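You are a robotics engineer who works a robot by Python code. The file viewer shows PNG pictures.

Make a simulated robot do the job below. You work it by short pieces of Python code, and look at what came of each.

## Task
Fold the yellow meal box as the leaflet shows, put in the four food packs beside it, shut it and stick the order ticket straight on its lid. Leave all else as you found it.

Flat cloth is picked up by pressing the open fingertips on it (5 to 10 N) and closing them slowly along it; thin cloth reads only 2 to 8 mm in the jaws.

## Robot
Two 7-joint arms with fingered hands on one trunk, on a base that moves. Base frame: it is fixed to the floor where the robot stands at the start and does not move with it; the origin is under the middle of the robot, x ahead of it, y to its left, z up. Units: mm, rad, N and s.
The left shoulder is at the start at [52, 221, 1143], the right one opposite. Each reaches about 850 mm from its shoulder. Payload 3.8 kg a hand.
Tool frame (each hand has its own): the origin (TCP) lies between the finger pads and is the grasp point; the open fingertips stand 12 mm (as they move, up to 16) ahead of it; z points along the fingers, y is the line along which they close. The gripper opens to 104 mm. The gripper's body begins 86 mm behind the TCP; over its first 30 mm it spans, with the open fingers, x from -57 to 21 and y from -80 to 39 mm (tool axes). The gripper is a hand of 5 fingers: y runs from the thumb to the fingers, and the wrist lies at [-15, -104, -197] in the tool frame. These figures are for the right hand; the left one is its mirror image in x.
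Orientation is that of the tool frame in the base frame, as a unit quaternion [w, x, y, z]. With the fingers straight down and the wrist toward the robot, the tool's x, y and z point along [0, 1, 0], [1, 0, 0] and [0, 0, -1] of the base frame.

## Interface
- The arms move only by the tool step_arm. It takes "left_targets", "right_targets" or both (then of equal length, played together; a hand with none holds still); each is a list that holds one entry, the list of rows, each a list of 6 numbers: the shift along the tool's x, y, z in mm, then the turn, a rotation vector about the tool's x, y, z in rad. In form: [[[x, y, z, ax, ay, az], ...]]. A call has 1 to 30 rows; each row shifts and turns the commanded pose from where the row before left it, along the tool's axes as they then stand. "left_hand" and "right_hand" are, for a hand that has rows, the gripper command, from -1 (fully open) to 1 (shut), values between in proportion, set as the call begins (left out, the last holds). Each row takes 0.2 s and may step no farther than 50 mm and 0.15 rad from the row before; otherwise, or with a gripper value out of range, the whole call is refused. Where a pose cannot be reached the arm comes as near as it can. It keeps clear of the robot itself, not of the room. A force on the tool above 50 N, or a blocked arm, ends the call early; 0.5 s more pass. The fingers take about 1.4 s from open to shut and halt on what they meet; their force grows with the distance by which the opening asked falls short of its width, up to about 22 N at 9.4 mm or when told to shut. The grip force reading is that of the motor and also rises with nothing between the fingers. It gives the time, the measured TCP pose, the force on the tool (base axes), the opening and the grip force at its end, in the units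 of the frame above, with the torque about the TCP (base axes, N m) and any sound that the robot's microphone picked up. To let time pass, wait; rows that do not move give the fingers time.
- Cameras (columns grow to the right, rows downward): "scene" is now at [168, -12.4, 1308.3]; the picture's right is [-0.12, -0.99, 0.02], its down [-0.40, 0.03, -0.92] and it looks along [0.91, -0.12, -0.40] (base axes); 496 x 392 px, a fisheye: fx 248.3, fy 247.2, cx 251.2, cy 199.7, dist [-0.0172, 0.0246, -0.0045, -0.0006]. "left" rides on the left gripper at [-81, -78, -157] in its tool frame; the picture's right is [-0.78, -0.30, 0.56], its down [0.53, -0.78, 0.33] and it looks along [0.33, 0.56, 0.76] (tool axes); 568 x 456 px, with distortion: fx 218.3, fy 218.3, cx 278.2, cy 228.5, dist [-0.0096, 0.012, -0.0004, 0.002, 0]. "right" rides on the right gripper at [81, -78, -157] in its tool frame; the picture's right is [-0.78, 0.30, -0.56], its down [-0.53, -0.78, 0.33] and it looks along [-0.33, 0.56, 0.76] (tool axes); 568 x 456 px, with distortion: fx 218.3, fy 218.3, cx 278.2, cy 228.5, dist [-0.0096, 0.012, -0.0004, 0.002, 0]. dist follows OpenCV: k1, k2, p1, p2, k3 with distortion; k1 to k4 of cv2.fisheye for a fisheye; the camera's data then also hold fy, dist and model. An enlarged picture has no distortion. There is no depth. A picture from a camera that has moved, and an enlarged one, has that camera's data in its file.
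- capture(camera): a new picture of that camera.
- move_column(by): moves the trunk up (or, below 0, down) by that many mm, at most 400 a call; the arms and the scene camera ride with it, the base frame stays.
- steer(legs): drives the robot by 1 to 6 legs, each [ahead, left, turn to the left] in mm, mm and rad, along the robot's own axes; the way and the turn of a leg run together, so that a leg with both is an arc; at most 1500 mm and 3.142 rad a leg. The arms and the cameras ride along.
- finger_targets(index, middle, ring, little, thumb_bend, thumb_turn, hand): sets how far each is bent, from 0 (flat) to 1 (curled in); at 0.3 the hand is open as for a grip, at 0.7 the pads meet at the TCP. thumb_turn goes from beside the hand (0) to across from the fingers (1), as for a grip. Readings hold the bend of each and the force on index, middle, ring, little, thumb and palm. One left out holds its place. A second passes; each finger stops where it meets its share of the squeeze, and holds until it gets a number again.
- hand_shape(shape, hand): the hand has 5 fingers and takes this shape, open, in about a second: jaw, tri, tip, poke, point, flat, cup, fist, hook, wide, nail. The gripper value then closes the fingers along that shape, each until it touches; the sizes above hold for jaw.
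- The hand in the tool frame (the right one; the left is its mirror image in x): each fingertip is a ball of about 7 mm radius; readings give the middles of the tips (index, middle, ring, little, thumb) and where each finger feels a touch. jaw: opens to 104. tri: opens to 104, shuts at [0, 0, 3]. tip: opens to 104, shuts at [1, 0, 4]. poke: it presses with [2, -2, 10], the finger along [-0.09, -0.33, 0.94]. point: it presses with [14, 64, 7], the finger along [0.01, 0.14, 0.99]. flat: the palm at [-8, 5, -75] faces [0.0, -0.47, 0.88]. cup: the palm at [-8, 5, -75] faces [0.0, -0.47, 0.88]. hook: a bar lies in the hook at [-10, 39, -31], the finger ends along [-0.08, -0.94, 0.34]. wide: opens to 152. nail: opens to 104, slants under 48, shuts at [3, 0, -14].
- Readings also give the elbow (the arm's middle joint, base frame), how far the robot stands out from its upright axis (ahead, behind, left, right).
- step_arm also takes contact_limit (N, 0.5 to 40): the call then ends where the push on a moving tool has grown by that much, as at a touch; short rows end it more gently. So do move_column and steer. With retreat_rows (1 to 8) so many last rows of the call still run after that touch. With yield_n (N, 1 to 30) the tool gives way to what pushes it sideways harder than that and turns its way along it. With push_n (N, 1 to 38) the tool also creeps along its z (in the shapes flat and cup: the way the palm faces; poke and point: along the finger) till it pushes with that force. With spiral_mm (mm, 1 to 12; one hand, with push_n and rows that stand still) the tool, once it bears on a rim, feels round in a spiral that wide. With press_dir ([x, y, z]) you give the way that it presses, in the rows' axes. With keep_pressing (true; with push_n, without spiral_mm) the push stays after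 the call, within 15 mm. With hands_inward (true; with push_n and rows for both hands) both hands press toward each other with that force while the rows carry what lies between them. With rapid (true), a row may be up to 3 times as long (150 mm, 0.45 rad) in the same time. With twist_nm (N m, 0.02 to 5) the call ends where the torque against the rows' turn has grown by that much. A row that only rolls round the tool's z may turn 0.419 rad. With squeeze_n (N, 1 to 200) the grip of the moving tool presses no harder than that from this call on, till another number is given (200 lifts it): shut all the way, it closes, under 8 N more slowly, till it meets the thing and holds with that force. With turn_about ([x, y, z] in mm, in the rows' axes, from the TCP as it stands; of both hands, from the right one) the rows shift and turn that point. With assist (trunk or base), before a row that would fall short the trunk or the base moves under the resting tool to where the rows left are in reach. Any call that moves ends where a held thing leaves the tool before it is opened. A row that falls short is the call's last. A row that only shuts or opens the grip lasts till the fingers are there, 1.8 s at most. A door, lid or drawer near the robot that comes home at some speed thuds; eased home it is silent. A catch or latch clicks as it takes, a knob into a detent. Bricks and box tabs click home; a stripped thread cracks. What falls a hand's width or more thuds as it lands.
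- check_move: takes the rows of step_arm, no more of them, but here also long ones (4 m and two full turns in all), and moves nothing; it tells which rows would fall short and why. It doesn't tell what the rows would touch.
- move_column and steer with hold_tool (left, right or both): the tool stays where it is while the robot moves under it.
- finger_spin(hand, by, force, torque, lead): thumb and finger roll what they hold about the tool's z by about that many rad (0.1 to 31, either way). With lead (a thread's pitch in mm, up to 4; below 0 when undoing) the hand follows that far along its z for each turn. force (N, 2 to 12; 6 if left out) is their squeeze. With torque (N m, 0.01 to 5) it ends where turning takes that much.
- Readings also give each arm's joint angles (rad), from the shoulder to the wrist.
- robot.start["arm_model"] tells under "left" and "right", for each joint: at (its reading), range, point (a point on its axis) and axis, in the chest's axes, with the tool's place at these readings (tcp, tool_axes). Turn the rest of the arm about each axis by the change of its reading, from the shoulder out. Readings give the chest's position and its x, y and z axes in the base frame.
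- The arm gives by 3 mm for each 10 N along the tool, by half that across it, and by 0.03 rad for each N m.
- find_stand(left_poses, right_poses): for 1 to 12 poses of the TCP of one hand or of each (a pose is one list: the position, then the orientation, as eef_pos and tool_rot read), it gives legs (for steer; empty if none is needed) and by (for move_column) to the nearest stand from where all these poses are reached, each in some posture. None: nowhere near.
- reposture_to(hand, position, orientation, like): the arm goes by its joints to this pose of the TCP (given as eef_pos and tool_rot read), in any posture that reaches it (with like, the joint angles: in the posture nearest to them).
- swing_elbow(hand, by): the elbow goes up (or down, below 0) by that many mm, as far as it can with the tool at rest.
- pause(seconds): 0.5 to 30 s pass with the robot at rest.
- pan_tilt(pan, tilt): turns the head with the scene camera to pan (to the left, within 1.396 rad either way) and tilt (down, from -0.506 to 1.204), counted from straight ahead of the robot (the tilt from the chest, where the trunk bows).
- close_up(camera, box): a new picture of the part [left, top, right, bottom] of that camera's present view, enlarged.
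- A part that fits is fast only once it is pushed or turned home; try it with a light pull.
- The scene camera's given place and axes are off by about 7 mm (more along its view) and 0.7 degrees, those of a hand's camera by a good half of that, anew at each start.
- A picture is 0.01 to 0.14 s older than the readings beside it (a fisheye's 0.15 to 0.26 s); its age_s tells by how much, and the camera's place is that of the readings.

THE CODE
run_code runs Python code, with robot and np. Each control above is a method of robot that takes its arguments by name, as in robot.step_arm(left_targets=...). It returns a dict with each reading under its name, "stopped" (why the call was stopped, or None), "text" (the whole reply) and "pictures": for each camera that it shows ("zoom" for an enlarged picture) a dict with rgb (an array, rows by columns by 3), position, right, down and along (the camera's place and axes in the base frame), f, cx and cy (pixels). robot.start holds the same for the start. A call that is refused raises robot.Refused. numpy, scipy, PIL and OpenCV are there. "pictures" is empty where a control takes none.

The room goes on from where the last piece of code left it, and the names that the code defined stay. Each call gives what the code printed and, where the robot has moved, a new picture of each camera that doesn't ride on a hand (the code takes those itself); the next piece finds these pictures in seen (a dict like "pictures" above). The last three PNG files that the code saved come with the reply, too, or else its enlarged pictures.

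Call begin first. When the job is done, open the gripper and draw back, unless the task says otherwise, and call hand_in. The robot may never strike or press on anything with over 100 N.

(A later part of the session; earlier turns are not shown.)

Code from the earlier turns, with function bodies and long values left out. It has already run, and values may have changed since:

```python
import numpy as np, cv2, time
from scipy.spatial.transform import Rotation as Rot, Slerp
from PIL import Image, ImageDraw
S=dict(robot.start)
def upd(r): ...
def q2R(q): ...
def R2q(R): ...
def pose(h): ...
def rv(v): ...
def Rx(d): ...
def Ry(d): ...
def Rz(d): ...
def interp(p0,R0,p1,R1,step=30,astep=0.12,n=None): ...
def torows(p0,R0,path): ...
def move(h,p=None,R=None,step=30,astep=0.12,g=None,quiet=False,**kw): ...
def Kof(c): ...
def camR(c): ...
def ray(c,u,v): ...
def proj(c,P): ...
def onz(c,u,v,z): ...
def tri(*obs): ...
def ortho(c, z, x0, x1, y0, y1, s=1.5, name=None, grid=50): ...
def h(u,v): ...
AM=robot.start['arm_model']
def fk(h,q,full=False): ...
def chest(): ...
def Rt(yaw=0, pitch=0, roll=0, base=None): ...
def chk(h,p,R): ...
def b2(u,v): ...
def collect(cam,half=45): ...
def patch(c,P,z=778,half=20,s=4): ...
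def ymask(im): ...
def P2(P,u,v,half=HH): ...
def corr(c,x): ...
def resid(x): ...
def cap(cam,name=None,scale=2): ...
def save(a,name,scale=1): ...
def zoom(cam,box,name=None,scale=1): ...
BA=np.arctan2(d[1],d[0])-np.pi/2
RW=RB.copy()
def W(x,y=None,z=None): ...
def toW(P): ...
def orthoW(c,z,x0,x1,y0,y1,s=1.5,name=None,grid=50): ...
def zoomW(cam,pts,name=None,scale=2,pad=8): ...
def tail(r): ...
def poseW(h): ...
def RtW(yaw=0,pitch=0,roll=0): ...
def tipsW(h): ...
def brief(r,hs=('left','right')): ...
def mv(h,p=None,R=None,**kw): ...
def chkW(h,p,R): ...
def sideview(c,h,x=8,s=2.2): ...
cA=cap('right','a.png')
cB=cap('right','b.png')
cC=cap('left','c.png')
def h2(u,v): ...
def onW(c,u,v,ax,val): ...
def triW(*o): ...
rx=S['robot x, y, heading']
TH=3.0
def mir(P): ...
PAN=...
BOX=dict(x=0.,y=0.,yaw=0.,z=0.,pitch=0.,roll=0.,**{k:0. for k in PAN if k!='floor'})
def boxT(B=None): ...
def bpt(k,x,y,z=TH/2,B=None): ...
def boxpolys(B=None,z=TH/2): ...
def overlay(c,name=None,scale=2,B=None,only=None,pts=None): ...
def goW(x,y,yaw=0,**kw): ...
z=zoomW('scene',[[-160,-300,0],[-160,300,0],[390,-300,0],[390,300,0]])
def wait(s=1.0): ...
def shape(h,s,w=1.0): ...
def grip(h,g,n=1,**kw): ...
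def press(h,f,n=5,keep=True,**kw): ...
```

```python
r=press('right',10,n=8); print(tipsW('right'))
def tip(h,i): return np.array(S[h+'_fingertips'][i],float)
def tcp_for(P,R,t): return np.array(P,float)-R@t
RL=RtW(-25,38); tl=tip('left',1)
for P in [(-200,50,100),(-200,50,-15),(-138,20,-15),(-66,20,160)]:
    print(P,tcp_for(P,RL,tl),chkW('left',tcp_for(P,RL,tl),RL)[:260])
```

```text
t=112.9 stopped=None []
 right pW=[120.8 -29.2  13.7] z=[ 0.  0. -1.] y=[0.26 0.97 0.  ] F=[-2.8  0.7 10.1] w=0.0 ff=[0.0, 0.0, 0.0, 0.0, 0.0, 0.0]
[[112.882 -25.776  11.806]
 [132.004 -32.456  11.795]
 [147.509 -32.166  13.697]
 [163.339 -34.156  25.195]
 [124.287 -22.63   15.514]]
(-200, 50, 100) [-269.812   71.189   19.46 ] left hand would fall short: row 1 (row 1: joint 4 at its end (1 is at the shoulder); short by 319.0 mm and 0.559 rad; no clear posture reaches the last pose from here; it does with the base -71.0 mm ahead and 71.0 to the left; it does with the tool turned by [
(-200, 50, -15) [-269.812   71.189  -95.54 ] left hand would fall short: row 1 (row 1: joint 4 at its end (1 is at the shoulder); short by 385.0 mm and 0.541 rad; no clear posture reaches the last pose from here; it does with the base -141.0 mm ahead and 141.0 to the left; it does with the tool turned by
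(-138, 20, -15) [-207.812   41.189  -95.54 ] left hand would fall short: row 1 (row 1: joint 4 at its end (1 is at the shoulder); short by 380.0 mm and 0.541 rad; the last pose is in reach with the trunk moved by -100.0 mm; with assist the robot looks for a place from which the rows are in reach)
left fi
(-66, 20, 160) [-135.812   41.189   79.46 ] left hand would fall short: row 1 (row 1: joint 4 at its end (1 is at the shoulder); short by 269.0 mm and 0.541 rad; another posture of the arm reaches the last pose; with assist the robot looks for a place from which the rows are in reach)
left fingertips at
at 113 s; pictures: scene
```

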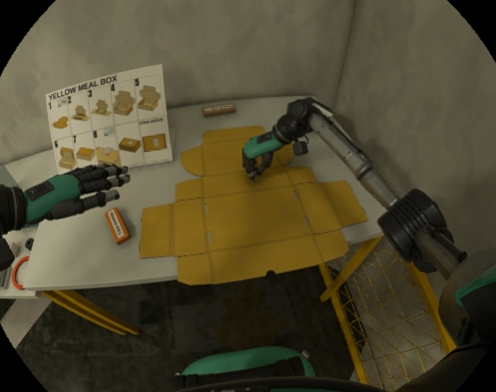

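```python
LIM=np.array(AM['left']['range'])
_Z={hd:fk(hd,np.zeros(7),True) for hd in('left','right')}
def _rot(a,t):
    K=np.array([[0,-a[2],a[1]],[a[2],0,-a[0]],[-a[1],a[0],0]]); return np.eye(3)+np.sin(t)*K+(1-np.cos(t))*K@K
WR={hd:_Z[hd][1].T@(_Z[hd][2][5]-_Z[hd][0]) for hd in _Z}
def wrap(a): return (a+np.pi)%(2*np.pi)-np.pi
def ik_all(hd,pc,Rc,n=36):
    # chest-frame pose -> list of (q, elbow) over elbow swivel
    p0,R0,pts,axs=_Z[hd]; axs=np.round(axs); sh=pts[1]; w=pc+Rc@WR[hd]; d=w-sh; D=np.linalg.norm(d)
    u=pts[3]-sh; f=pts[5]-pts[3]; u[1]=0; f[1]=0; a,b=np.linalg.norm(u),np.linalg.norm(f)
    c=(D*D-a*a-b*b)/(2*a*b)
    if abs(c)>1: return []
    off=np.arctan2(u[0],-u[2])-np.arctan2(f[0],-f[2]); q4=np.arccos(c)+off
    R4=_rot(axs[3],q4); v=u+R4@f; v/=np.linalg.norm(v); dn=d/D
    ax=np.cross(v,dn); Ra=_rot(ax/np.linalg.norm(ax),np.arccos(np.clip(v@dn,-1,1))); out=[]; sg=1 if hd=='left' else -1
    for s in np.arange(n)*2*np.pi/n:
        Rs=_rot(dn,s)@Ra
        e=Rot.from_matrix(Rs).as_euler('YXZ')
        Rw=(Rs@R4).T@Rc@R0.T; g=Rot.from_matrix(Rw).as_euler('ZYZ')
        for e1 in (e,np.array([e[0]+np.pi,np.pi-e[1],e[2]+np.pi])):
            q1=wrap(-e1[0]-0.9)+0.9; q2=wrap(sg*e1[1]-1)+1; q3=wrap(sg*e1[2])
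            for g1 in (g,np.array([g[0]+np.pi,-g[1],g[2]+np.pi])):
                out.append((np.array([q1,q2,q3,q4,wrap(sg*g1[0]),-g1[1],wrap(sg*g1[2])]),sh+Rs@u))
    return out
def margin(q): return float(np.minimum(q-LIM[:,0],LIM[:,1]-q).min())
def chestW(base=None,dz=0):
    c,C=chest(); c=toW(c); C=RW.T@C
    if base is not None:
        rx=S['robot x, y, heading']; b0=toW([rx[0],rx[1],0]); b0[2]=0; a=np.radians(base[2] if len(base)>2 else 0)-(rx[2]-BA); Rr=rv([0,0,a])
        c=Rr@(c-b0)+[base[0],base[1],0]; C=Rr@C
    return c+[0,0,dz],C
def ikW(hd,p,R,base=None,dz=0,neg=True,n=36):
    c,C=chestW(base,dz); sols=ik_all(hd,C.T@(np.array(p,float)-c),C.T@R,n)
    sols=[(margin(q),q,C@e+c) for q,e in sols if (neg is None or q[5]<0.3) and q[1]<1.75]
    sols.sort(key=lambda t:-t[0]); return sols
def reach(hd,p,R,base=None,dz=0):
    s=ikW(hd,p,R,base,dz); c,C=chestW(base,dz); w=np.array(p)+R@WR[hd]; sh=C@_Z[hd][2][1]+c
    return 'D=%d wrist=%s '%(np.linalg.norm(w-sh),w.round())+('none' if not s else 'm=%.2f q=%s el=%s'%(s[0][0],s[0][1].round(2),s[0][2].round()))
p,R=poseW('right'); s=ikW('right',p,R,n=180); q=np.array(S['right_joint angles']); print(min(s,key=lambda t:np.abs(t[1]-q).max()),q)
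p,R=poseW('left'); s=ikW('left',p,R,n=180); q=np.array(S['left_joint angles']); print(min(s,key=lambda t:np.abs(t[1]-q).max()),q)
tp=np.array([-11,93,-20.])
for yaw in(-30,-45,-60,-75):
  for pit in (20,38):
    R=RtW(yaw,pit); print(yaw,pit)
    for P in [(-180,60,80),(-180,60,-15),(-66,60,160)]: print('  ',reach('left',tcp_for(P,R,tp),R))
```

```text
(0.6725517013010456, array([ 0.992,  0.383, -0.62 ,  1.043,  1.254, -1.335, -1.064]), array([-212.609, -208.547,  201.275])) [ 0.997  0.386 -0.63   1.042  1.262 -1.33  -1.065]
(0.023435781497699093, array([-0.164,  1.226,  0.352,  2.49 ,  1.346, -1.025,  0.049]), array([-439.057,  604.411,  272.162])) [-0.18   1.232  0.365  2.485  1.353 -1.016  0.045]
-30 20
   D=229 wrist=[-380.  206.  179.] m=-0.07 q=[-0.86  0.19 -0.6   2.59 -0.32 -0.63 -0.09] el=[-668.  365.  188.]
   D=311 wrist=[-380.  206.   84.] m=0.22 q=[-0.86  0.05 -0.44  2.29  0.01 -0.38 -0.43] el=[-669.  327.  185.]
   D=235 wrist=[-266.  206.  259.] m=-0.05 q=[-0.25 -0.01 -0.54  2.56 -0.1  -1.22 -0.15] el=[-527.  308.   87.]
-30 38
   D=292 wrist=[-396.  215.   98.] m=0.15 q=[-0.94  0.09 -0.44  2.36  1.07 -0.15 -1.46] el=[-683.  338.  204.]
   D=381 wrist=[-396.  215.    3.] m=0.50 q=[-0.61  0.39 -0.61  2.02 -2.14 -0.24  2.03] el=[-609.  421.  147.]
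   D=268 wrist=[-282.  215.  178.] m=0.06 q=[-0.49  0.01 -0.44  2.45  0.14 -0.59 -0.4 ] el=[-589.  316.  114.]
-45 20
   D=225 wrist=[-336.  252.  179.] m=-0.09 q=[-0.77  0.1  -0.35  2.6   0.36 -0.86 -0.71] el=[-652.  344.  165.]
   D=308 wrist=[-336.  252.   84.] m=0.21 q=[-0.75  0.02 -0.26  2.3   0.62 -0.69 -1.03] el=[-648.  323.  161.]
   D=252 wrist=[-222.  252.  259.] m=0.01 q=[-0.14 -0.03 -0.3   2.51  0.36 -1.37 -0.47] el=[-491.  307.   78.]
-45 38
   D=288 wrist=[-349.  265.   98.] m=0.14 q=[-0.83  0.03 -0.23  2.38  1.15 -0.6  -1.45] el=[-662.  329.  176.]
   D=378 wrist=[-349.  265.    3.] m=0.48 q=[-0.63  0.28 -0.34  2.03  1.74 -0.33 -1.89] el=[-616.  397.  143.]
   D=283 wrist=[-235.  265.  178.] m=0.12 q=[-0.35 -0.02 -0.22  2.39  0.73 -0.88 -0.82] el=[-550.  314.   94.]
-60 20
   D=247 wrist=[-281.  286.  179.] m=-0.01 q=[-0.55  0.02 -0.17  2.52  0.7  -1.22 -0.97] el=[-603.  326.  123.]
   D=325 wrist=[-281.  286.   84.] m=0.27 q=[-0.57 -0.01 -0.13  2.24  0.82 -1.04 -1.23] el=[-606.  319.  125.]
   D=294 wrist=[-167.  286.  259.] m=0.16 q=[ 0.04 -0.04 -0.13  2.35  0.69 -1.55 -0.69] el=[-437.  310.   73.]
-60 38
   D=306 wrist=[-290.  302.   98.] m=0.21 q=[-0.61 -0.   -0.08  2.31  1.21 -1.01 -1.42] el=[-617.  323.  133.]
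   D=392 wrist=[-290.  302.    3.] m=0.54 q=[-0.49  0.29 -0.24  1.97  1.58 -0.68 -1.69] el=[-581.  401.  121.]
   D=323 wrist=[-176.  302.  178.] m=0.27 q=[-0.13 -0.02 -0.07  2.25  1.03 -1.18 -0.99] el=[-489.  318.   77.]
-75 20
   D=288 wrist=[-219.  304.  179.] m=0.14 q=[-0.3  -0.01 -0.08  2.37  0.88 -1.53 -1.1 ] el=[-535.  321.   89.]
   D=357 wrist=[-219.  304.   84.] m=0.40 q=[-0.33  0.14 -0.13  2.11  0.99 -1.23 -1.26] el=[-543.  363.   94.]
   D=350 wrist=[-105.  304.  259.] m=0.37 q=[ 0.26  0.13 -0.13  2.14  1.02 -1.6  -0.78] el=[-376.  359.   81.]
-75 38
   D=343 wrist=[-223.  322.   98.] m=0.34 q=[-0.36 -0.   -0.01  2.17  1.27 -1.34 -1.4 ] el=[-553.  325.   96.]
   D=421 wrist=[-223.  322.    3.] m=0.66 q=[-0.29  0.29 -0.21  1.85  1.56 -1.01 -1.65] el=[-529.  403.   97.]
   D=378 wrist=[-109.  322.  178.] m=0.48 q=[ 0.1   0.15 -0.09  2.03  1.31 -1.31 -1.05] el=[-419.  367.   76.]
at 113 s; pictures: none, as the robot has not moved
```

```python
shape('left','point',1.0)
def fingers(h,w=1.0,**kw):
    r=upd(robot.finger_targets(hand=h,**kw))
    if w: wait(w)
    print(h,S[h+'_bend'],S[h+'_fingertips']); return r
fingers('left',index=0.0,w=1.5)
RL=RtW(-65,40); tl=tip('left',0)
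r=mv('left',tcp_for((-150,120,130),RL,tl),RL)
print(chkW('left',tcp_for((-185,85,60),RL,tl),RL)[:200])
r=mv('left',tcp_for((-185,85,60),RL,tl),RL)
print(chkW('left',tcp_for((-185,85,-16),RL,tl),RL)[:200]); print(tipsW('left'),S['left_joint angles'])
```

```text
left point [[-13.7, 62.8, 0.5], [9.4, -7.0, -57.4], [24.9, -8.9, -62.3], [37.2, -9.6, -66.4], [-18.1, 31.0, -27.1]]
left [0.0, 1.0, 1.0, 1.0, 1.0, 0.87] [[-11.7, 95.1, -22.2], [9.4, -7.0, -57.4], [24.9, -8.9, -62.3], [37.0, -8.7, -67.9], [-18.1, 31.0, -27.1]]
t=120.0 stopped=None []
 left pW=[-164.   178.7   51.1] z=[ 0.27 -0.58 -0.77] y=[ 0.32 -0.7   0.64] F=[ 0.2 -1.1  0.6] w=53.1 ff=[0.1, 0.0, 0.1, 0.1, 0.0, 0.0]
every row is in reach
left fingertips at the last pose, as now bent (base frame): [[516.0, -7.0, 847.0], [509.0, 96.0, 801.0], [523.0, 104.0, 803.0], [533.0, 110.0, 807.0], [496.0, 41.0, 802.0]]
t=120.9 stopped=None []
 left pW=[-199.7  142.1  -17.8] z=[ 0.27 -0.59 -0.76] y=[ 0.32 -0.69  0.65] F=[ 0.1 -0.7 -1.1] w=53.1 ff=[0.0, 0.0, 0.0, 0.0, 0.0, 0.0]
every row is in reach
left fingertips at the last pose, as now bent (base frame): [[516.0, -6.0, 770.0], [510.0, 97.0, 725.0], [523.0, 105.0, 727.0], [534.0, 111.0, 731.0], [496.0, 42.0, 726.0]]
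[[-185.801   85.218   67.949]
 [-209.099  184.725   21.266]
 [-197.018  195.494   23.697]
 [-187.524  203.791   28.038]
 [-213.388  129.075   23.01 ]] [-0.473, 0.592, -0.243, 2.169, 1.745, -0.618, -1.555]
at 121 s; pictures: scene
```

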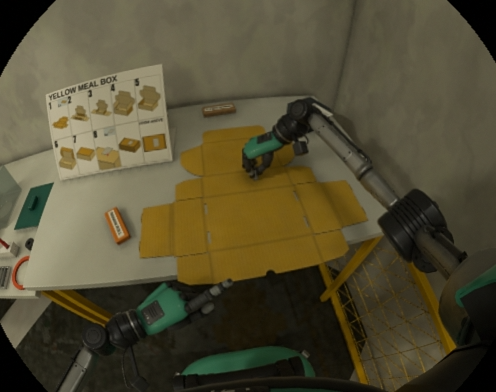

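```python
def handpts(hd,tips=None):
    # rough spheres of the hand in the tool frame: (point, radius, name)
    sg=1 if hd=='right' else -1; tips=np.array(S[hd+'_fingertips'] if tips is None else tips,float); out=[]
    M=[(7,33,-75),(-11,33,-82),(-29,29,-80),(-47,20,-82)]
    def seg(a,b,r1,r2,nm,n=4):
        for t in np.linspace(0,1,n): out.append((np.array(a)*(1-t)+np.array(b)*t,r1*(1-t)+r2*t,nm))
    for i,m in enumerate(M):
        m=np.array(m,float)*[sg,1,1]; t=tips[i]; d=t-m; D=np.linalg.norm(d); l1,l2=[(47,38),(52,44),(50,42),(40,34)][i]
        if D<60: l2=l2*0.85
        a=np.clip((D*D+l1*l1-l2*l2)/(2*D),-l1,min(l1,D*l1/(l1+l2) if D>l1+l2 else l1)); hh=np.sqrt(max(l1*l1-a*a,0)) if D<l1+l2 else 0
        u=d/D; nn=np.array([0,u[2],-u[1]]); pip=m+u*a+nn*hh
        seg(m,pip,10,8.5,'f%dp'%i); seg(pip,t,8.5,7,'f%dd'%i)
        seg(m,np.array([m[0]*0.6-sg*6,-45,-128.]),12,16,'palm',5)
    b=np.array([sg*5,-25,-92.]); t=tips[4]; d=t-b; D=np.linalg.norm(d); u=d/D; nn=np.array([0,-u[2],u[1]]); hh=np.sqrt(max(52**2-(D/2)**2,0))*0.9
    k=b+d*0.5+nn*hh; seg(b,k,14,11,'thp'); seg(k,t,10,7.5,'thd')
    seg((-15*sg,-52,-135),(-15*sg,-104,-197),34,36,'wrist'); out.append((np.array([81*sg,-80,-162.]),26,'cam')); out.append((np.array([45*sg,-80,-165.]),12,'cam'))
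    return out
def pdist(P,k,T):
    # distance of points to panel k (mid-surface) and signed side (+ = inner face)
    L=(P-T[k][:3,3])@T[k][:3,:3]; poly=np.array(PAN[k][3],np.float32)
    dd=np.array([max(0,-cv2.pointPolygonTest(poly,(float(a),float(b)),True)) for a,b,_ in L]); return np.hypot(dd,L[:,2]-TH/2)-TH/2,L
def clear(hd,p,R,B=None,tips=None,lim=8,table=True):
    hp=handpts(hd,tips); P=np.array([R@a+p for a,_,_ in hp]); rad=np.array([b for _,b,_ in hp]); T=boxT(B); out={}
    def add(k,d):
        for i in np.nonzero(d<lim)[0]:
            key=k+'/'+hp[i][2]; out[key]=min(out.get(key,99),round(float(d[i])))
    for k in PAN: add(k,pdist(P,k,T)[0]-rad)
    if table:
        dx=np.maximum(-121-0.018*P[:,1]-P[:,0],0); dz=np.maximum(np.maximum(P[:,2],-26-P[:,2]),0); add('table',np.hypot(dx,dz)-rad)
    return out
tl=tip('left',0); print(tl)
for yaw,roll in [(-50,-45),(-60,-60),(-60,-85),(-70,-85)]:
    R=RtW(yaw,44,roll); print(yaw,roll,clear('left',tcp_for((-140,70,-10),R,tl),R))
    for P in [(-185,85,60),(-185,85,-15),(-140,70,-15),(-66,70,160)]: print('  ',reach('left',tcp_for(P,R,tl),R))
```

```text
[-11.9  99.3 -27.9]
-50 -45 {'front/f0p': -1, 'front/f0d': -1}
   D=351 wrist=[-351.  291.   27.] m=0.38 q=[-0.76 -0.   -0.11  2.14  1.61 -0.89 -1.12] el=[-650.  321.  162.]
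   D=424 wrist=[-351.  291.  -48.] m=0.60 q=[-0.53  0.4  -0.4   1.84  2.26 -0.58 -1.57] el=[-588.  429.  135.]
   D=437 wrist=[-306.  276.  -48.] m=0.68 q=[-0.39  0.37 -0.44  1.78  2.19 -0.54 -1.44] el=[-555.  419.  113.]
   D=319 wrist=[-232.  276.  127.] m=0.25 q=[-0.38 -0.02 -0.16  2.26  1.19 -0.92 -0.47] el=[-558.  314.   98.]
-60 -60 {'front/f0p': 0, 'front/f0d': 0, 'feL/f0p': 7, 'feL/f0d': 8}
   D=359 wrist=[-320.  312.   27.] m=0.41 q=[-0.65  0.15 -0.12  2.11  1.68 -1.   -0.79] el=[-624.  367.  142.]
   D=430 wrist=[-320.  312.  -48.] m=0.68 q=[-0.47  0.41 -0.35  1.81  2.09 -0.79 -1.12] el=[-571.  433.  127.]
   D=445 wrist=[-275.  297.  -48.] m=0.77 q=[-0.32  0.38 -0.4   1.74  2.04 -0.76 -1.02] el=[-537.  423.  107.]
   D=337 wrist=[-201.  297.  127.] m=0.32 q=[-0.27 -0.02 -0.09  2.19  1.33 -1.16 -0.25] el=[-527.  317.   86.]
-60 -85 {'front/f0p': 3, 'front/f0d': 3}
   D=351 wrist=[-332.  305.   32.] m=0.37 q=[-0.71 -0.   -0.06  2.14  1.63 -1.17 -0.39] el=[-638.  323.  151.]
   D=423 wrist=[-332.  305.  -43.] m=0.65 q=[-0.5   0.41 -0.36  1.84  2.14 -0.83 -0.74] el=[-580.  433.  132.]
   D=437 wrist=[-287.  290.  -43.] m=0.74 q=[-0.36  0.38 -0.4   1.78  2.1  -0.79 -0.64] el=[-546.  423.  111.]
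   D=327 wrist=[-213.  290.  132.] m=0.28 q=[-0.31 -0.02 -0.11  2.23  1.39 -1.15  0.16] el=[-539.  316.   90.]
-70 -85 {'front/f0p': 3, 'front/f0d': 3, 'feL/f0p': 4}
   D=365 wrist=[-292.  327.   32.] m=0.43 q=[-0.57  0.16 -0.07  2.08  1.7  -1.24 -0.3 ] el=[-604.  369.  127.]
   D=434 wrist=[-292.  327.  -43.] m=0.72 q=[-0.41  0.42 -0.32  1.79  2.03 -1.02 -0.59] el=[-555.  437.  121.]
   D=452 wrist=[-247.  312.  -43.] m=0.79 q=[-0.25  0.39 -0.37  1.71  2.01 -1.   -0.52] el=[-519.  427.  102.]
   D=354 wrist=[-173.  312.  132.] m=0.39 q=[-0.16 -0.01 -0.04  2.13  1.48 -1.37  0.17] el=[-497.  321.   78.]
at 121 s; pictures: none, as the robot has not moved
```

```python
def path(hd,pts,R=None,t=None,step=10,astep=0.1,quiet=False,**kw):
    # pts: list of W points (or (point,R)); t: tool point that follows them
    t=np.zeros(3) if t is None else np.array(t,float)
    p0,R0=poseW(hd); cur=(p0+R0@t,R0); pa=[]
    for e in pts:
        P,Rr=(e if isinstance(e,tuple) and len(e)==2 else (e,cur[1] if R is None else R))
        seg=interp(cur[0],cur[1],np.array(P,float),Rr,step,astep); pa+=[(a-b@t,b) for a,b in seg]; cur=seg[-1]
    rows=torows(p0,R0,pa); g=kw.pop('g',None)
    for i in range(0,len(rows),30):
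        a={hd+'_targets':[rows[i:i+30]]}
        if g is not None: a[hd+'_hand']=g
        r=upd(robot.step_arm(**a,**kw))
        if r['stopped'] or any('reach' in x for x in tail(r)): break
    if not quiet:
        brief(r,(hd,)); p,Rn=poseW(hd); print('  pt',(p+Rn@t).round(1),'q',S[hd+'_joint angles'])
    return r
RL=RtW(-60,44,-70)
r=path('left',[(-190,85,60)],RL,tl,step=20)
r=path('left',[(-190,85,-16)],RL,tl,step=15)
r=path('left',[(-140,70,-16)],RL,tl,step=8,contact_limit=5)
def arcB(ph,r=218,y=70,off=8.5):
    a=np.radians(ph); return np.array([78.5-r*np.cos(a)-off*np.sin(a),y,1.5+r*np.sin(a)-off*np.cos(a)])
if not r['stopped']:
    r=path('left',[arcB(a) for a in range(0,26,5)],RL,tl,step=8); brief(r,('right',))
z=zoomW('scene',[[-160,-300,0],[-160,300,100],[390,-300,0],[390,300,0]],'a.png')
```

```text
t=124.0 stopped=None []
 left pW=[-285.9   90.3   18.9] z=[-0.24 -0.94 -0.25] y=[ 0.92 -0.3   0.24] F=[ 0.3  0.4 -0.6] w=53.1 ff=[0.1, 0.0, 0.0, 0.1, 0.0, 0.0]
  pt [-191.    84.6   60.6] q [-0.572, 0.578, -0.36, 2.124, 2.082, -0.641, -0.81]
t=125.0 stopped=None []
 left pW=[-284.9   88.6  -22. ] z=[-0.24 -0.94 -0.25] y=[ 0.92 -0.3   0.24] F=[-1.1  1.1 -0.7] w=53.1 ff=[0.0, 0.0, 0.0, 0.1, 0.1, 0.0]
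  pt [-190.1   82.9   20. ] q [-0.524, 0.504, -0.374, 1.965, 2.121, -0.719, -0.915]
t=125.5 stopped=None []
 left pW=[-284.2   91.2  -22.2] z=[-0.24 -0.94 -0.25] y=[ 0.92 -0.3   0.24] F=[ 0.9 -0.3  0.2] w=53.1 ff=[0.0, 0.0, 0.0, 0.0, 0.0, 0.0]
  pt [-189.4   85.3   19.7] q [-0.524, 0.503, -0.374, 1.963, 2.119, -0.719, -0.915]
t=125.8 stopped=None []
 left pW=[-284.1   91.1  -22.1] z=[-0.24 -0.94 -0.25] y=[ 0.92 -0.3   0.24] F=[1.3 1.2 0.1] w=53.1 ff=[0.0, 0.0, 0.0, 0.0, 0.0, 0.0]
  pt [-189.3   85.2   19.8] q [-0.524, 0.503, -0.374, 1.963, 2.119, -0.719, -0.915]
t=125.8 stopped=None []
 right pW=[119.2 -30.1  13.7] z=[ 0.  0. -1.] y=[0.26 0.97 0.  ] F=[-2.7 -0.   9.8] w=0.0 ff=[0.0, 0.1, 0.0, 0.0, 0.0, 0.0]
at 126 s; pictures: scene, a.png
```

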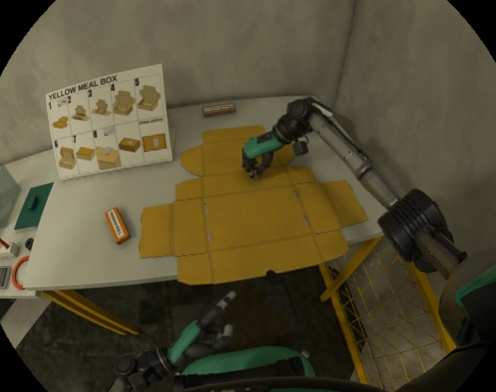

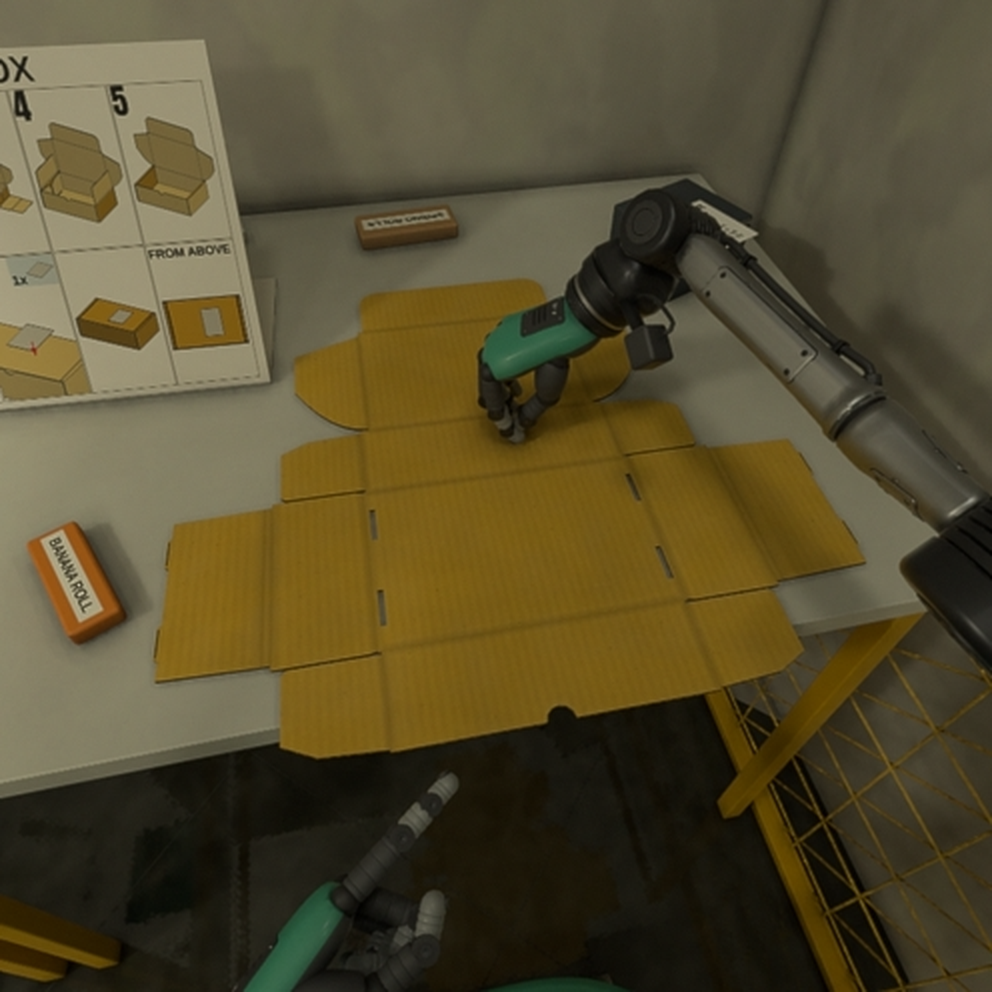

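```python
STD=set(robot.start.keys())
def tail(r):
    return [l for l in r['text'].split('\n') if l.split(':')[0] not in STD and 'joints allow' not in l]
print(tail(r))
class Short(Exception): pass
def path(hd,pts,R=None,t=None,step=10,astep=0.1,quiet=False,strict=True,**kw):
    t=np.zeros(3) if t is None else np.array(t,float)
    p0,R0=poseW(hd); cur=(p0+R0@t,R0); pa=[]
    for e in pts:
        P,Rr=(e if isinstance(e,tuple) and len(e)==2 else (e,cur[1] if R is None else R))
        seg=interp(cur[0],cur[1],np.array(P,float),Rr,step,astep); pa+=[(a-b@t,b) for a,b in seg]; cur=seg[-1]
    rows=torows(p0,R0,pa); g=kw.pop('g',None)
    if strict:
        k=max(1,int(np.ceil(len(pa)/30))); sub=pa[k-1::k]
        if len(pa)%k: sub=sub[:29]+[pa[-1]]
        tx=robot.check_move(**{hd+'_targets':[torows(p0,R0,sub)]})['text']
        if not tx.startswith('every row'): raise Short('precheck(%d rows): '%len(sub)+tx.split('\n')[0])
    for i in range(0,len(rows),30):
        a={hd+'_targets':[rows[i:i+30]]}
        if g is not None: a[hd+'_hand']=g
        r=upd(robot.step_arm(**a,**kw)); bad=any('out of reach' in x for x in tail(r))
        if r['stopped'] or bad: break
    if not quiet or bad or r['stopped']:
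        brief(r,(hd,)); p,Rn=poseW(hd); print('  pt',(p+Rn@t).round(1),'q',S[hd+'_joint angles'])
    if bad: raise Short('fell short')
    if r['stopped'] and 'contact_limit' not in kw: raise Short(r['stopped'])
    return r
for yaw,roll in[(-60,-70),(-70,-80),(-75,-90),(-80,-90)]:
    R=RtW(yaw,44,roll)
    for P in [(-180,85,-16),(-140,70,-16)]: print(yaw,P,chkW('left',tcp_for(P,R,tl),R).split('\n')[0][:330],clear('left',tcp_for(P,R,tl),R))
```

```text
["left hand out of reach, approached as far as the arm can: row 1 (row 1: the arm would meet the robot's body; short by 7.0 mm and 0.0 rad)", 'right_still pressing with: 10']
-60 (-180, 85, -16) left hand would fall short: row 1 (row 1: the arm would meet the robot's body; short by 36.0 mm and 0.0 rad; the last pose is in reach with the trunk moved by -100.0 mm; with assist the robot looks for a place from which the rows are in reach) {}
-60 (-140, 70, -16) left hand would fall short: row 1 (row 1: the arm would meet the robot's body; short by 63.0 mm and 0.0 rad; another posture of the arm reaches the last pose; with assist the robot looks for a place from which the rows are in reach) {'front/f0p': 7, 'front/f0d': 7}
-70 (-180, 85, -16) every row is in reach {}
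-70 (-140, 70, -16) every row is in reach {}
-75 (-180, 85, -16) every row is in reach {}
-75 (-140, 70, -16) every row is in reach {}
-80 (-180, 85, -16) every row is in reach {}
-80 (-140, 70, -16) every row is in reach {}
at 126 s; pictures: scene
```

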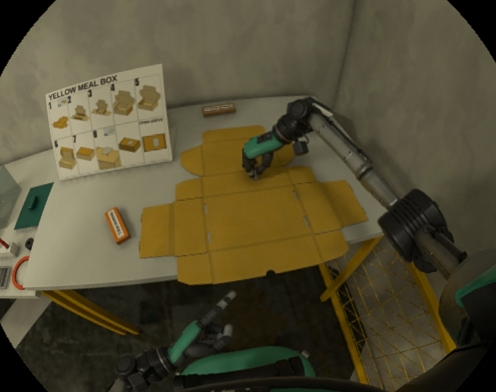

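```python
RL=RtW(-69,46,-80)
r=path('left',[(-182,85,20)],RL,tl,step=15)
r=path('left',[(-182,80,-16)],RL,tl,step=12)
r=path('left',[(-140,65,-16)],RL,tl,step=8,contact_limit=5)
if not r['stopped']:
    r=path('left',[arcB(a,y=65) for a in range(0,26,5)],RL,tl,step=8); brief(r,('right',))
z=zoomW('scene',[[-160,-300,0],[-160,300,100],[390,-300,0],[390,300,0]],'a.png')
```

```text
t=126.9 stopped=None ['right_still pressing with: 10']
 left pW=[-280.3   98.4   -9.5] z=[-0.37 -0.92 -0.12] y=[ 0.91 -0.39  0.12] F=[-0.1 -0.2 -0.4] w=53.1 ff=[0.0, 0.1, 0.0, 0.0, 0.0, 0.0]
  pt [-181.    84.9   17.8] q [-0.415, 0.574, -0.41, 1.923, 2.171, -0.815, -0.702]
t=127.9 stopped=None ['right_still pressing with: 10']
 left pW=[-280.9   95.2  -42.3] z=[-0.38 -0.92 -0.12] y=[ 0.91 -0.4   0.12] F=[-0.4 -0.3 -0.4] w=53.1 ff=[0.0, 0.0, 0.0, 0.0, 0.0, 0.0]
  pt [-181.7   80.4  -15.3] q [-0.368, 0.511, -0.436, 1.789, 2.164, -0.867, -0.761]
t=130.2 stopped=None ['right_still pressing with: 10']
 left pW=[-239.1   78.   -43.4] z=[-0.38 -0.91 -0.13] y=[ 0.91 -0.4   0.13] F=[ 0.2 -0.2 -0.4] w=53.1 ff=[0.0, 0.1, 0.1, 0.0, 0.1, 0.0]
  pt [-140.3   63.2  -15.4] q [-0.22, 0.468, -0.487, 1.705, 2.145, -0.855, -0.703]
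t=134.1 stopped=None ['left_touch: [[-22.9, 102.1, -24.7], -, -, -, -]', 'right_still pressing with: 10']
 left pW=[-223.6   79.1   58.1] z=[-0.38 -0.92 -0.11] y=[ 0.91 -0.39  0.12] F=[-2.7 -1.3 -0.4] w=49.1 ff=[3.6, 0.1, 0.0, 0.0, 0.0, 0.0]
  pt [-124.3   65.    84.8] q [-0.218, 0.649, -0.48, 2.061, 2.089, -0.672, -0.393]
t=134.1 stopped=None ['left_touch: [[-22.9, 102.1, -24.7], -, -, -, -]', 'right_still pressing with: 10']
 right pW=[119.5 -30.2  13.9] z=[ 0.    0.01 -1.  ] y=[0.26 0.97 0.01] F=[-0.4  0.6  9.6] w=0.0 ff=[0.1, 0.0, 0.0, 0.0, 0.0, 0.0]
at 134 s; pictures: scene, a.png
```

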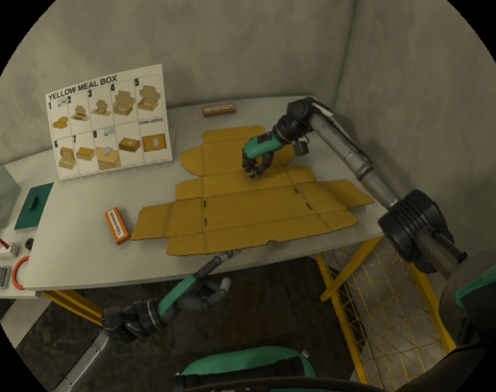

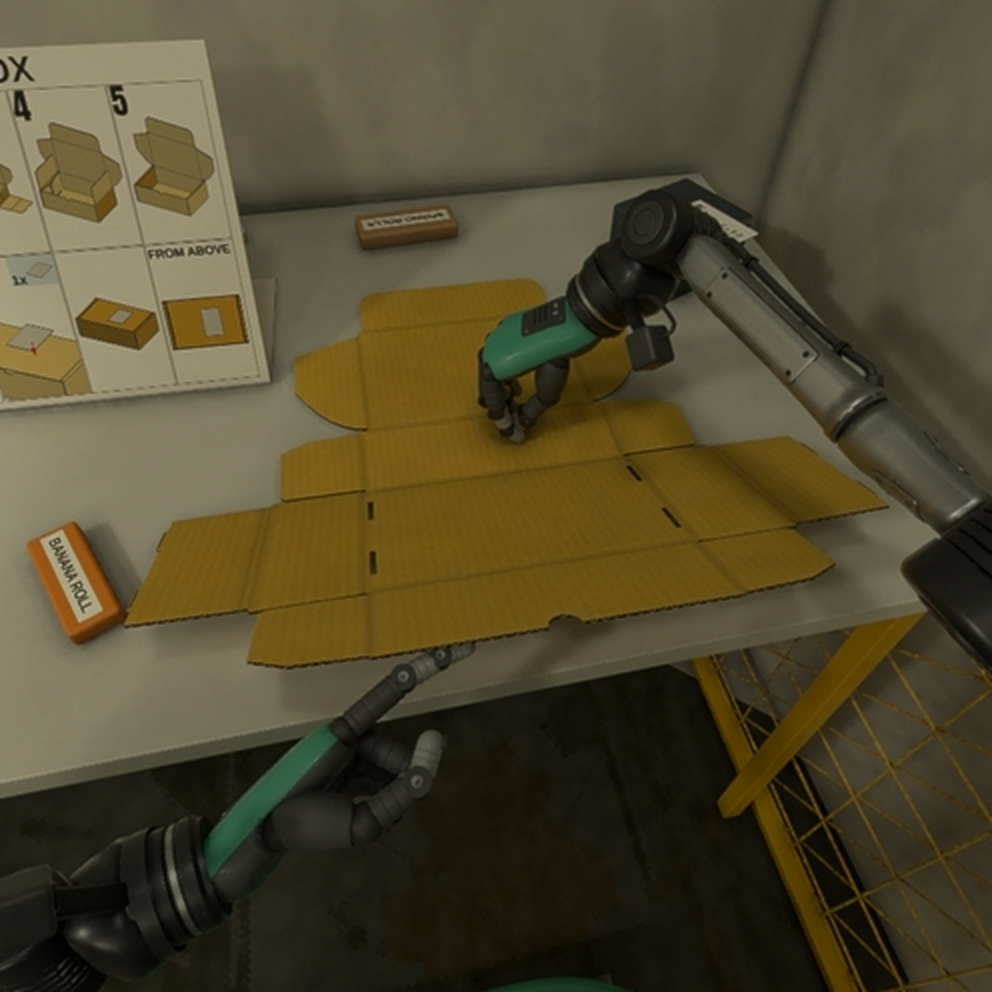

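```python
print(S['left_fingertips'],S['left_bend'],tipsW('left')[0])
p,R=poseW('left'); print('touch',p+R@np.array([-22.9,102.1,-24.7]))
z=zoomW('scene',[[-160,130,60],[-100,0,110]],'a.png')
cL=cap('left','b.png')
z=zoomW('scene',[[-160,-300,0],[-160,300,100],[390,-300,0],[390,300,0]])
def tiltback(ph):
    B=dict(BOX); a=np.radians(ph); B['pitch']=ph; B['back']=ph; B['x']=78.5-78.5*np.cos(a); B['z']=78.5*np.sin(a); return B
overlay(z,'c.png',B=tiltback(22))
```

```text
[[-18.1, 94.7, -24.8], [9.4, -7.0, -57.4], [24.9, -8.9, -62.3], [37.0, -8.7, -67.9], [-18.1, 31.0, -27.1]] [0.01, 1.0, 1.0, 1.0, 1.0, 0.87] [-130.625   63.65    90.043]
touch [-124.654   60.375   95.648]
at 134 s; pictures: a.png, b.png, c.png
```

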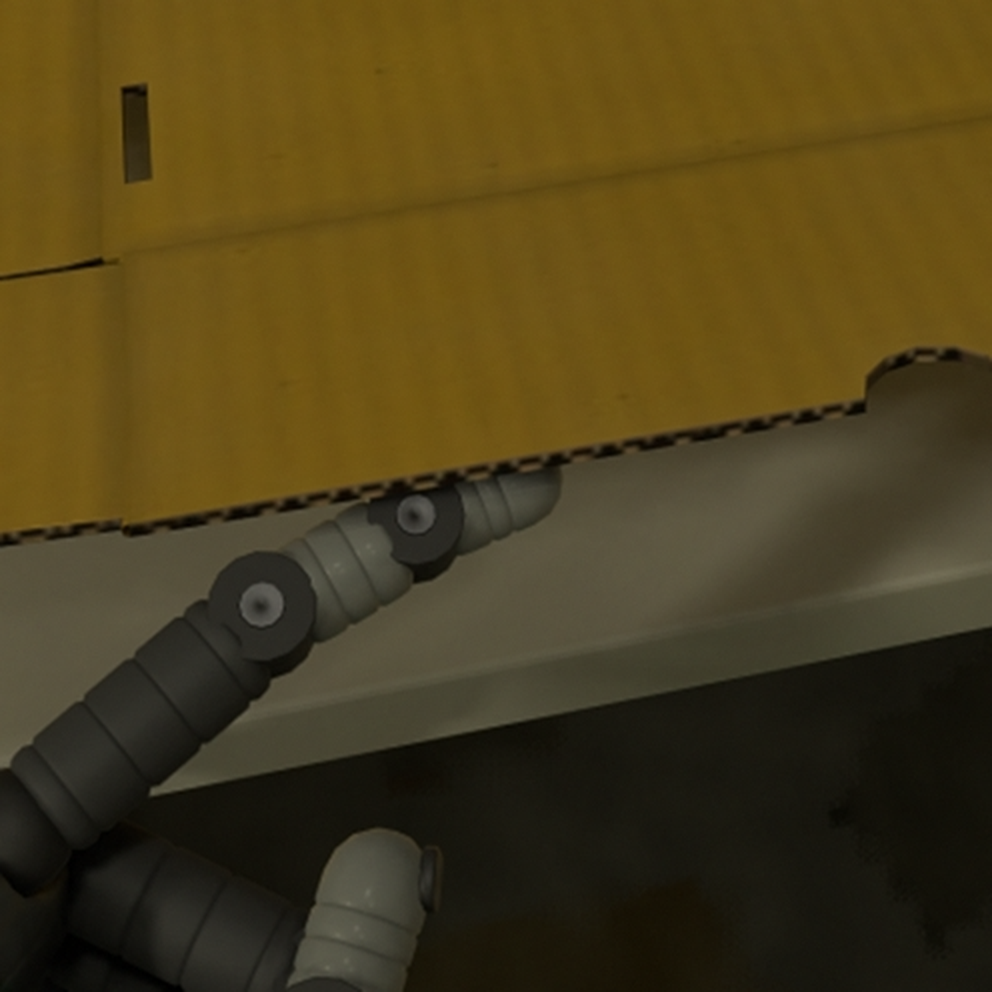

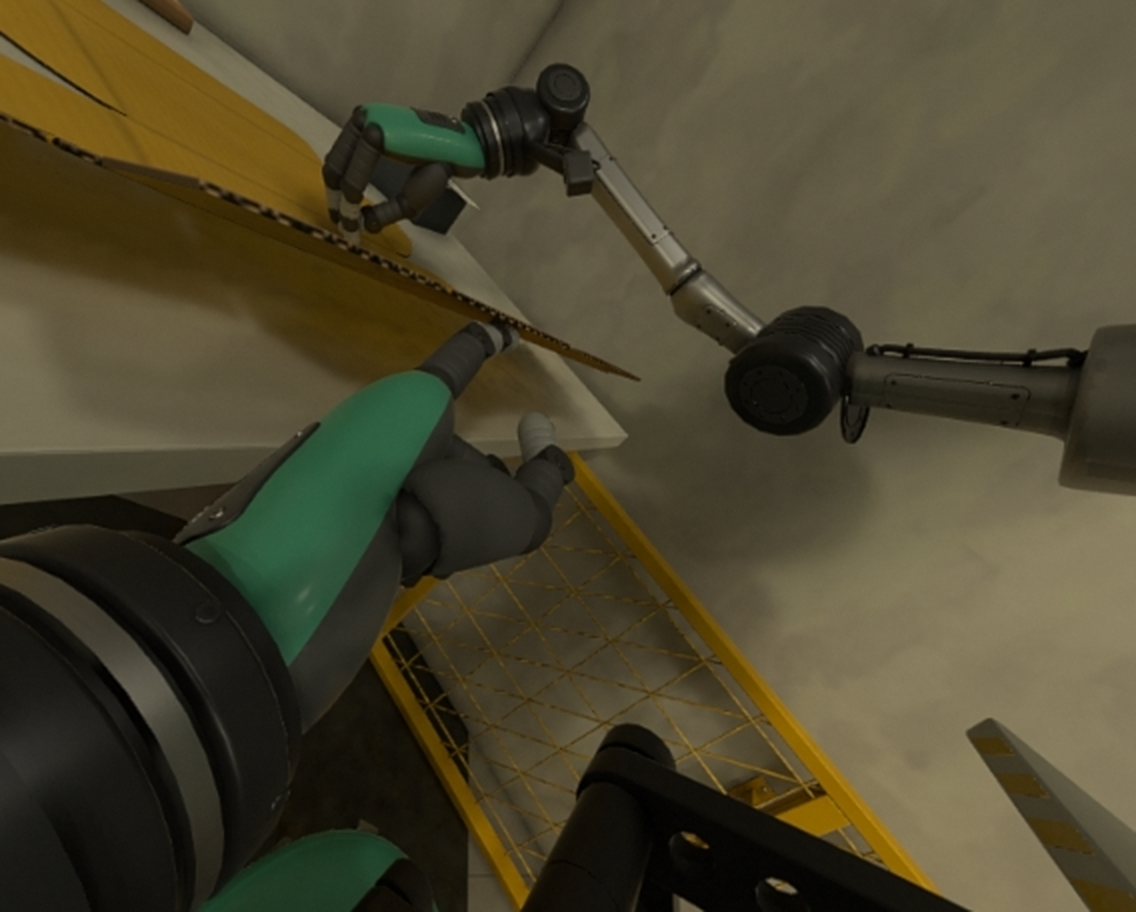

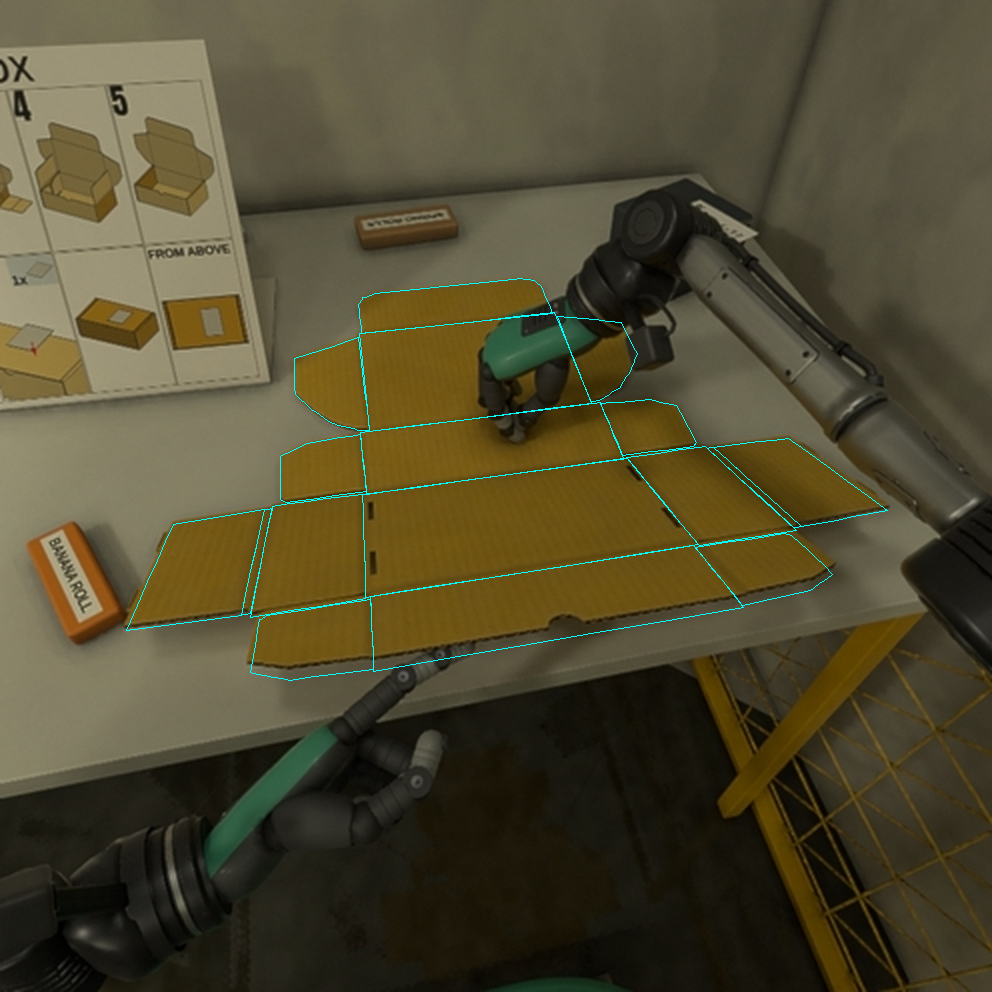

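```python
r=path('left',[arcB(a,r=216,y=65) for a in range(30,46,5)],RL,tl,step=8); brief(r,('right',)); print(tipsW('left')[0])
r=path('left',[arcB(a,r=214,y=65) for a in range(50,61,5)],RL,tl,step=8); brief(r,('right',)); print(tipsW('left')[0])
z=zoomW('scene',[[-160,-300,0],[-160,300,200],[390,-300,0],[390,300,0]])
overlay(z,'a.png',B=tiltback(55)); cL=cap('left','b.png')
```

```text
t=137.0 stopped=None ['left_touch: [[-13.1, 110.9, -33.1], -, -, -, -]', 'right_still pressing with: 10']
 left pW=[-178.4   81.3  121.6] z=[-0.38 -0.92 -0.12] y=[ 0.91 -0.39  0.13] F=[-2.1  0.1 -0.6] w=56.5 ff=[1.4, 0.0, 0.0, 0.1, 0.1, 0.0]
  pt [-79.4  67.3 149.5] q [-0.035, 0.726, -0.492, 2.152, 2.025, -0.606, -0.117]
t=137.0 stopped=None ['left_touch: [[-13.1, 110.9, -33.1], -, -, -, -]', 'right_still pressing with: 10']
 right pW=[120.  -30.8  14.6] z=[ 0.    0.01 -1.  ] y=[0.26 0.97 0.01] F=[-1.   0.3 10.4] w=0.0 ff=[0.1, 0.0, 0.0, 0.0, 0.1, 0.0]
[-75.42   69.48  147.996]
t=139.3 stopped=None ['left_touch: [[-20.4, 100.4, -19.8], -, -, -, -]', 'right_still pressing with: 10']
 left pW=[-135.4   78.1  154.3] z=[-0.38 -0.92 -0.12] y=[ 0.91 -0.4   0.12] F=[-1.7 -0.5  0. ] w=46.8 ff=[2.0, 0.0, 0.0, 0.1, 0.0, 0.0]
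  pt [-36.1  63.4 181. ] q [0.176, 0.738, -0.546, 2.11, 2.007, -0.597, 0.058]
t=139.3 stopped=None ['left_touch: [[-20.4, 100.4, -19.8], -, -, -, -]', 'right_still pressing with: 10']
 right pW=[120.3 -30.6  14.6] z=[ 0.    0.01 -1.  ] y=[0.26 0.97 0.01] F=[0.6 1.3 9.4] w=0.0 ff=[0.1, 0.0, 0.0, 0.0, 0.1, 0.1]
[-45.226  58.629 183.3  ]
at 139 s; pictures: scene, a.png, b.png
```

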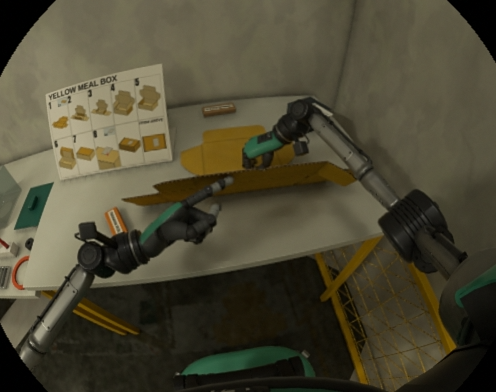

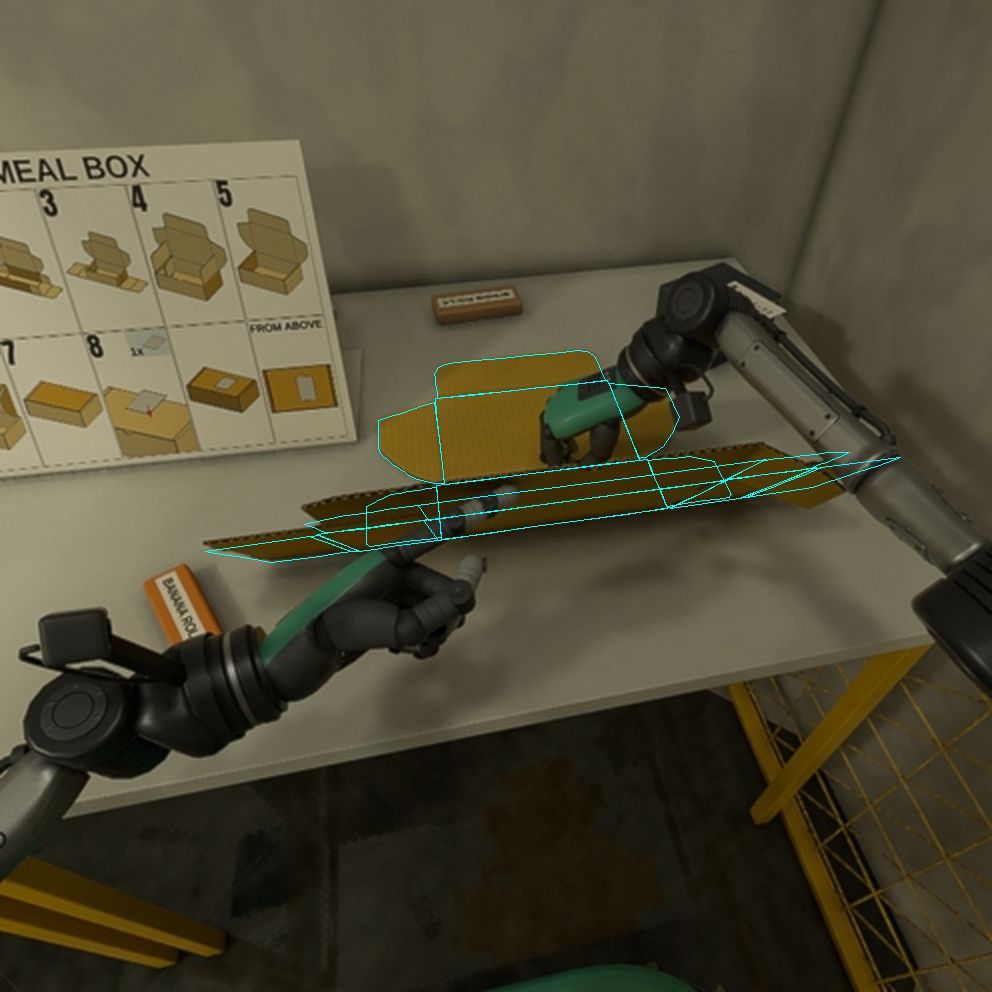

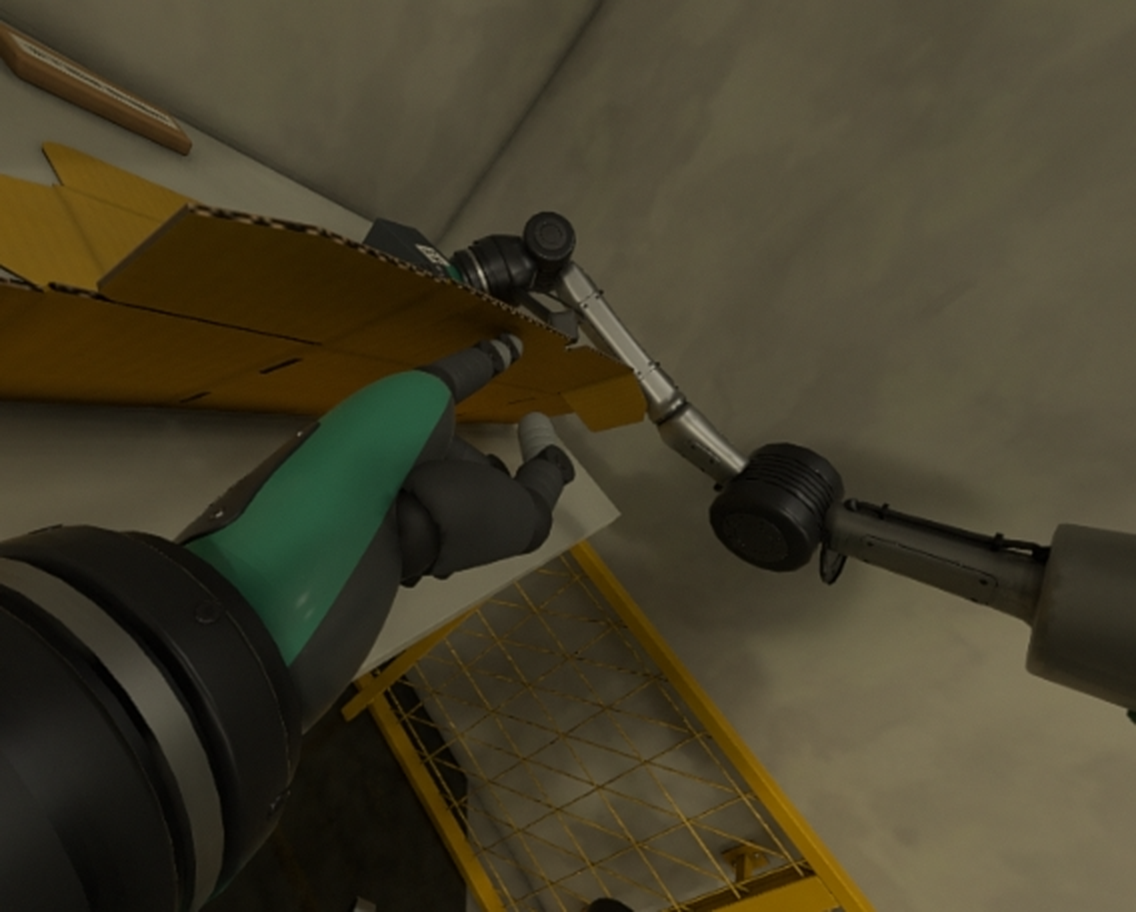

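```python
for a in (50,40,30,20,10):
    r=path('left',[arcB(a,r=216,y=65)],RL,tl,step=10,quiet=True); print(a,tail(r),S['left_finger forces'][0],tipsW('left')[0])
z=zoomW('scene',[[-160,-300,0],[-160,300,200],[390,-300,0],[390,300,0]])
overlay(z,'a.png',B=tiltback(15)); cL=cap('left','b.png')
```

```text
50 ['left_touch: [[-20.2, 105.3, -25.5], -, -, -, -]', 'right_still pressing with: 10'] 0.8 [-69.038  65.879 164.646]
40 ['left_touch: [[-10.9, 96.6, -25.2], -, -, -, -]', 'right_still pressing with: 10'] 0.8 [-99.664  62.72  126.743]
30 ['right_still pressing with: 10'] 0.2 [-114.686   64.928  101.961]
20 ['right_still pressing with: 10'] 0.0 [-129.014   61.931   67.082]
10 ['right_still pressing with: 10'] 0.0 [-138.66    64.066   28.382]
at 146 s; pictures: scene, a.png, b.png
```

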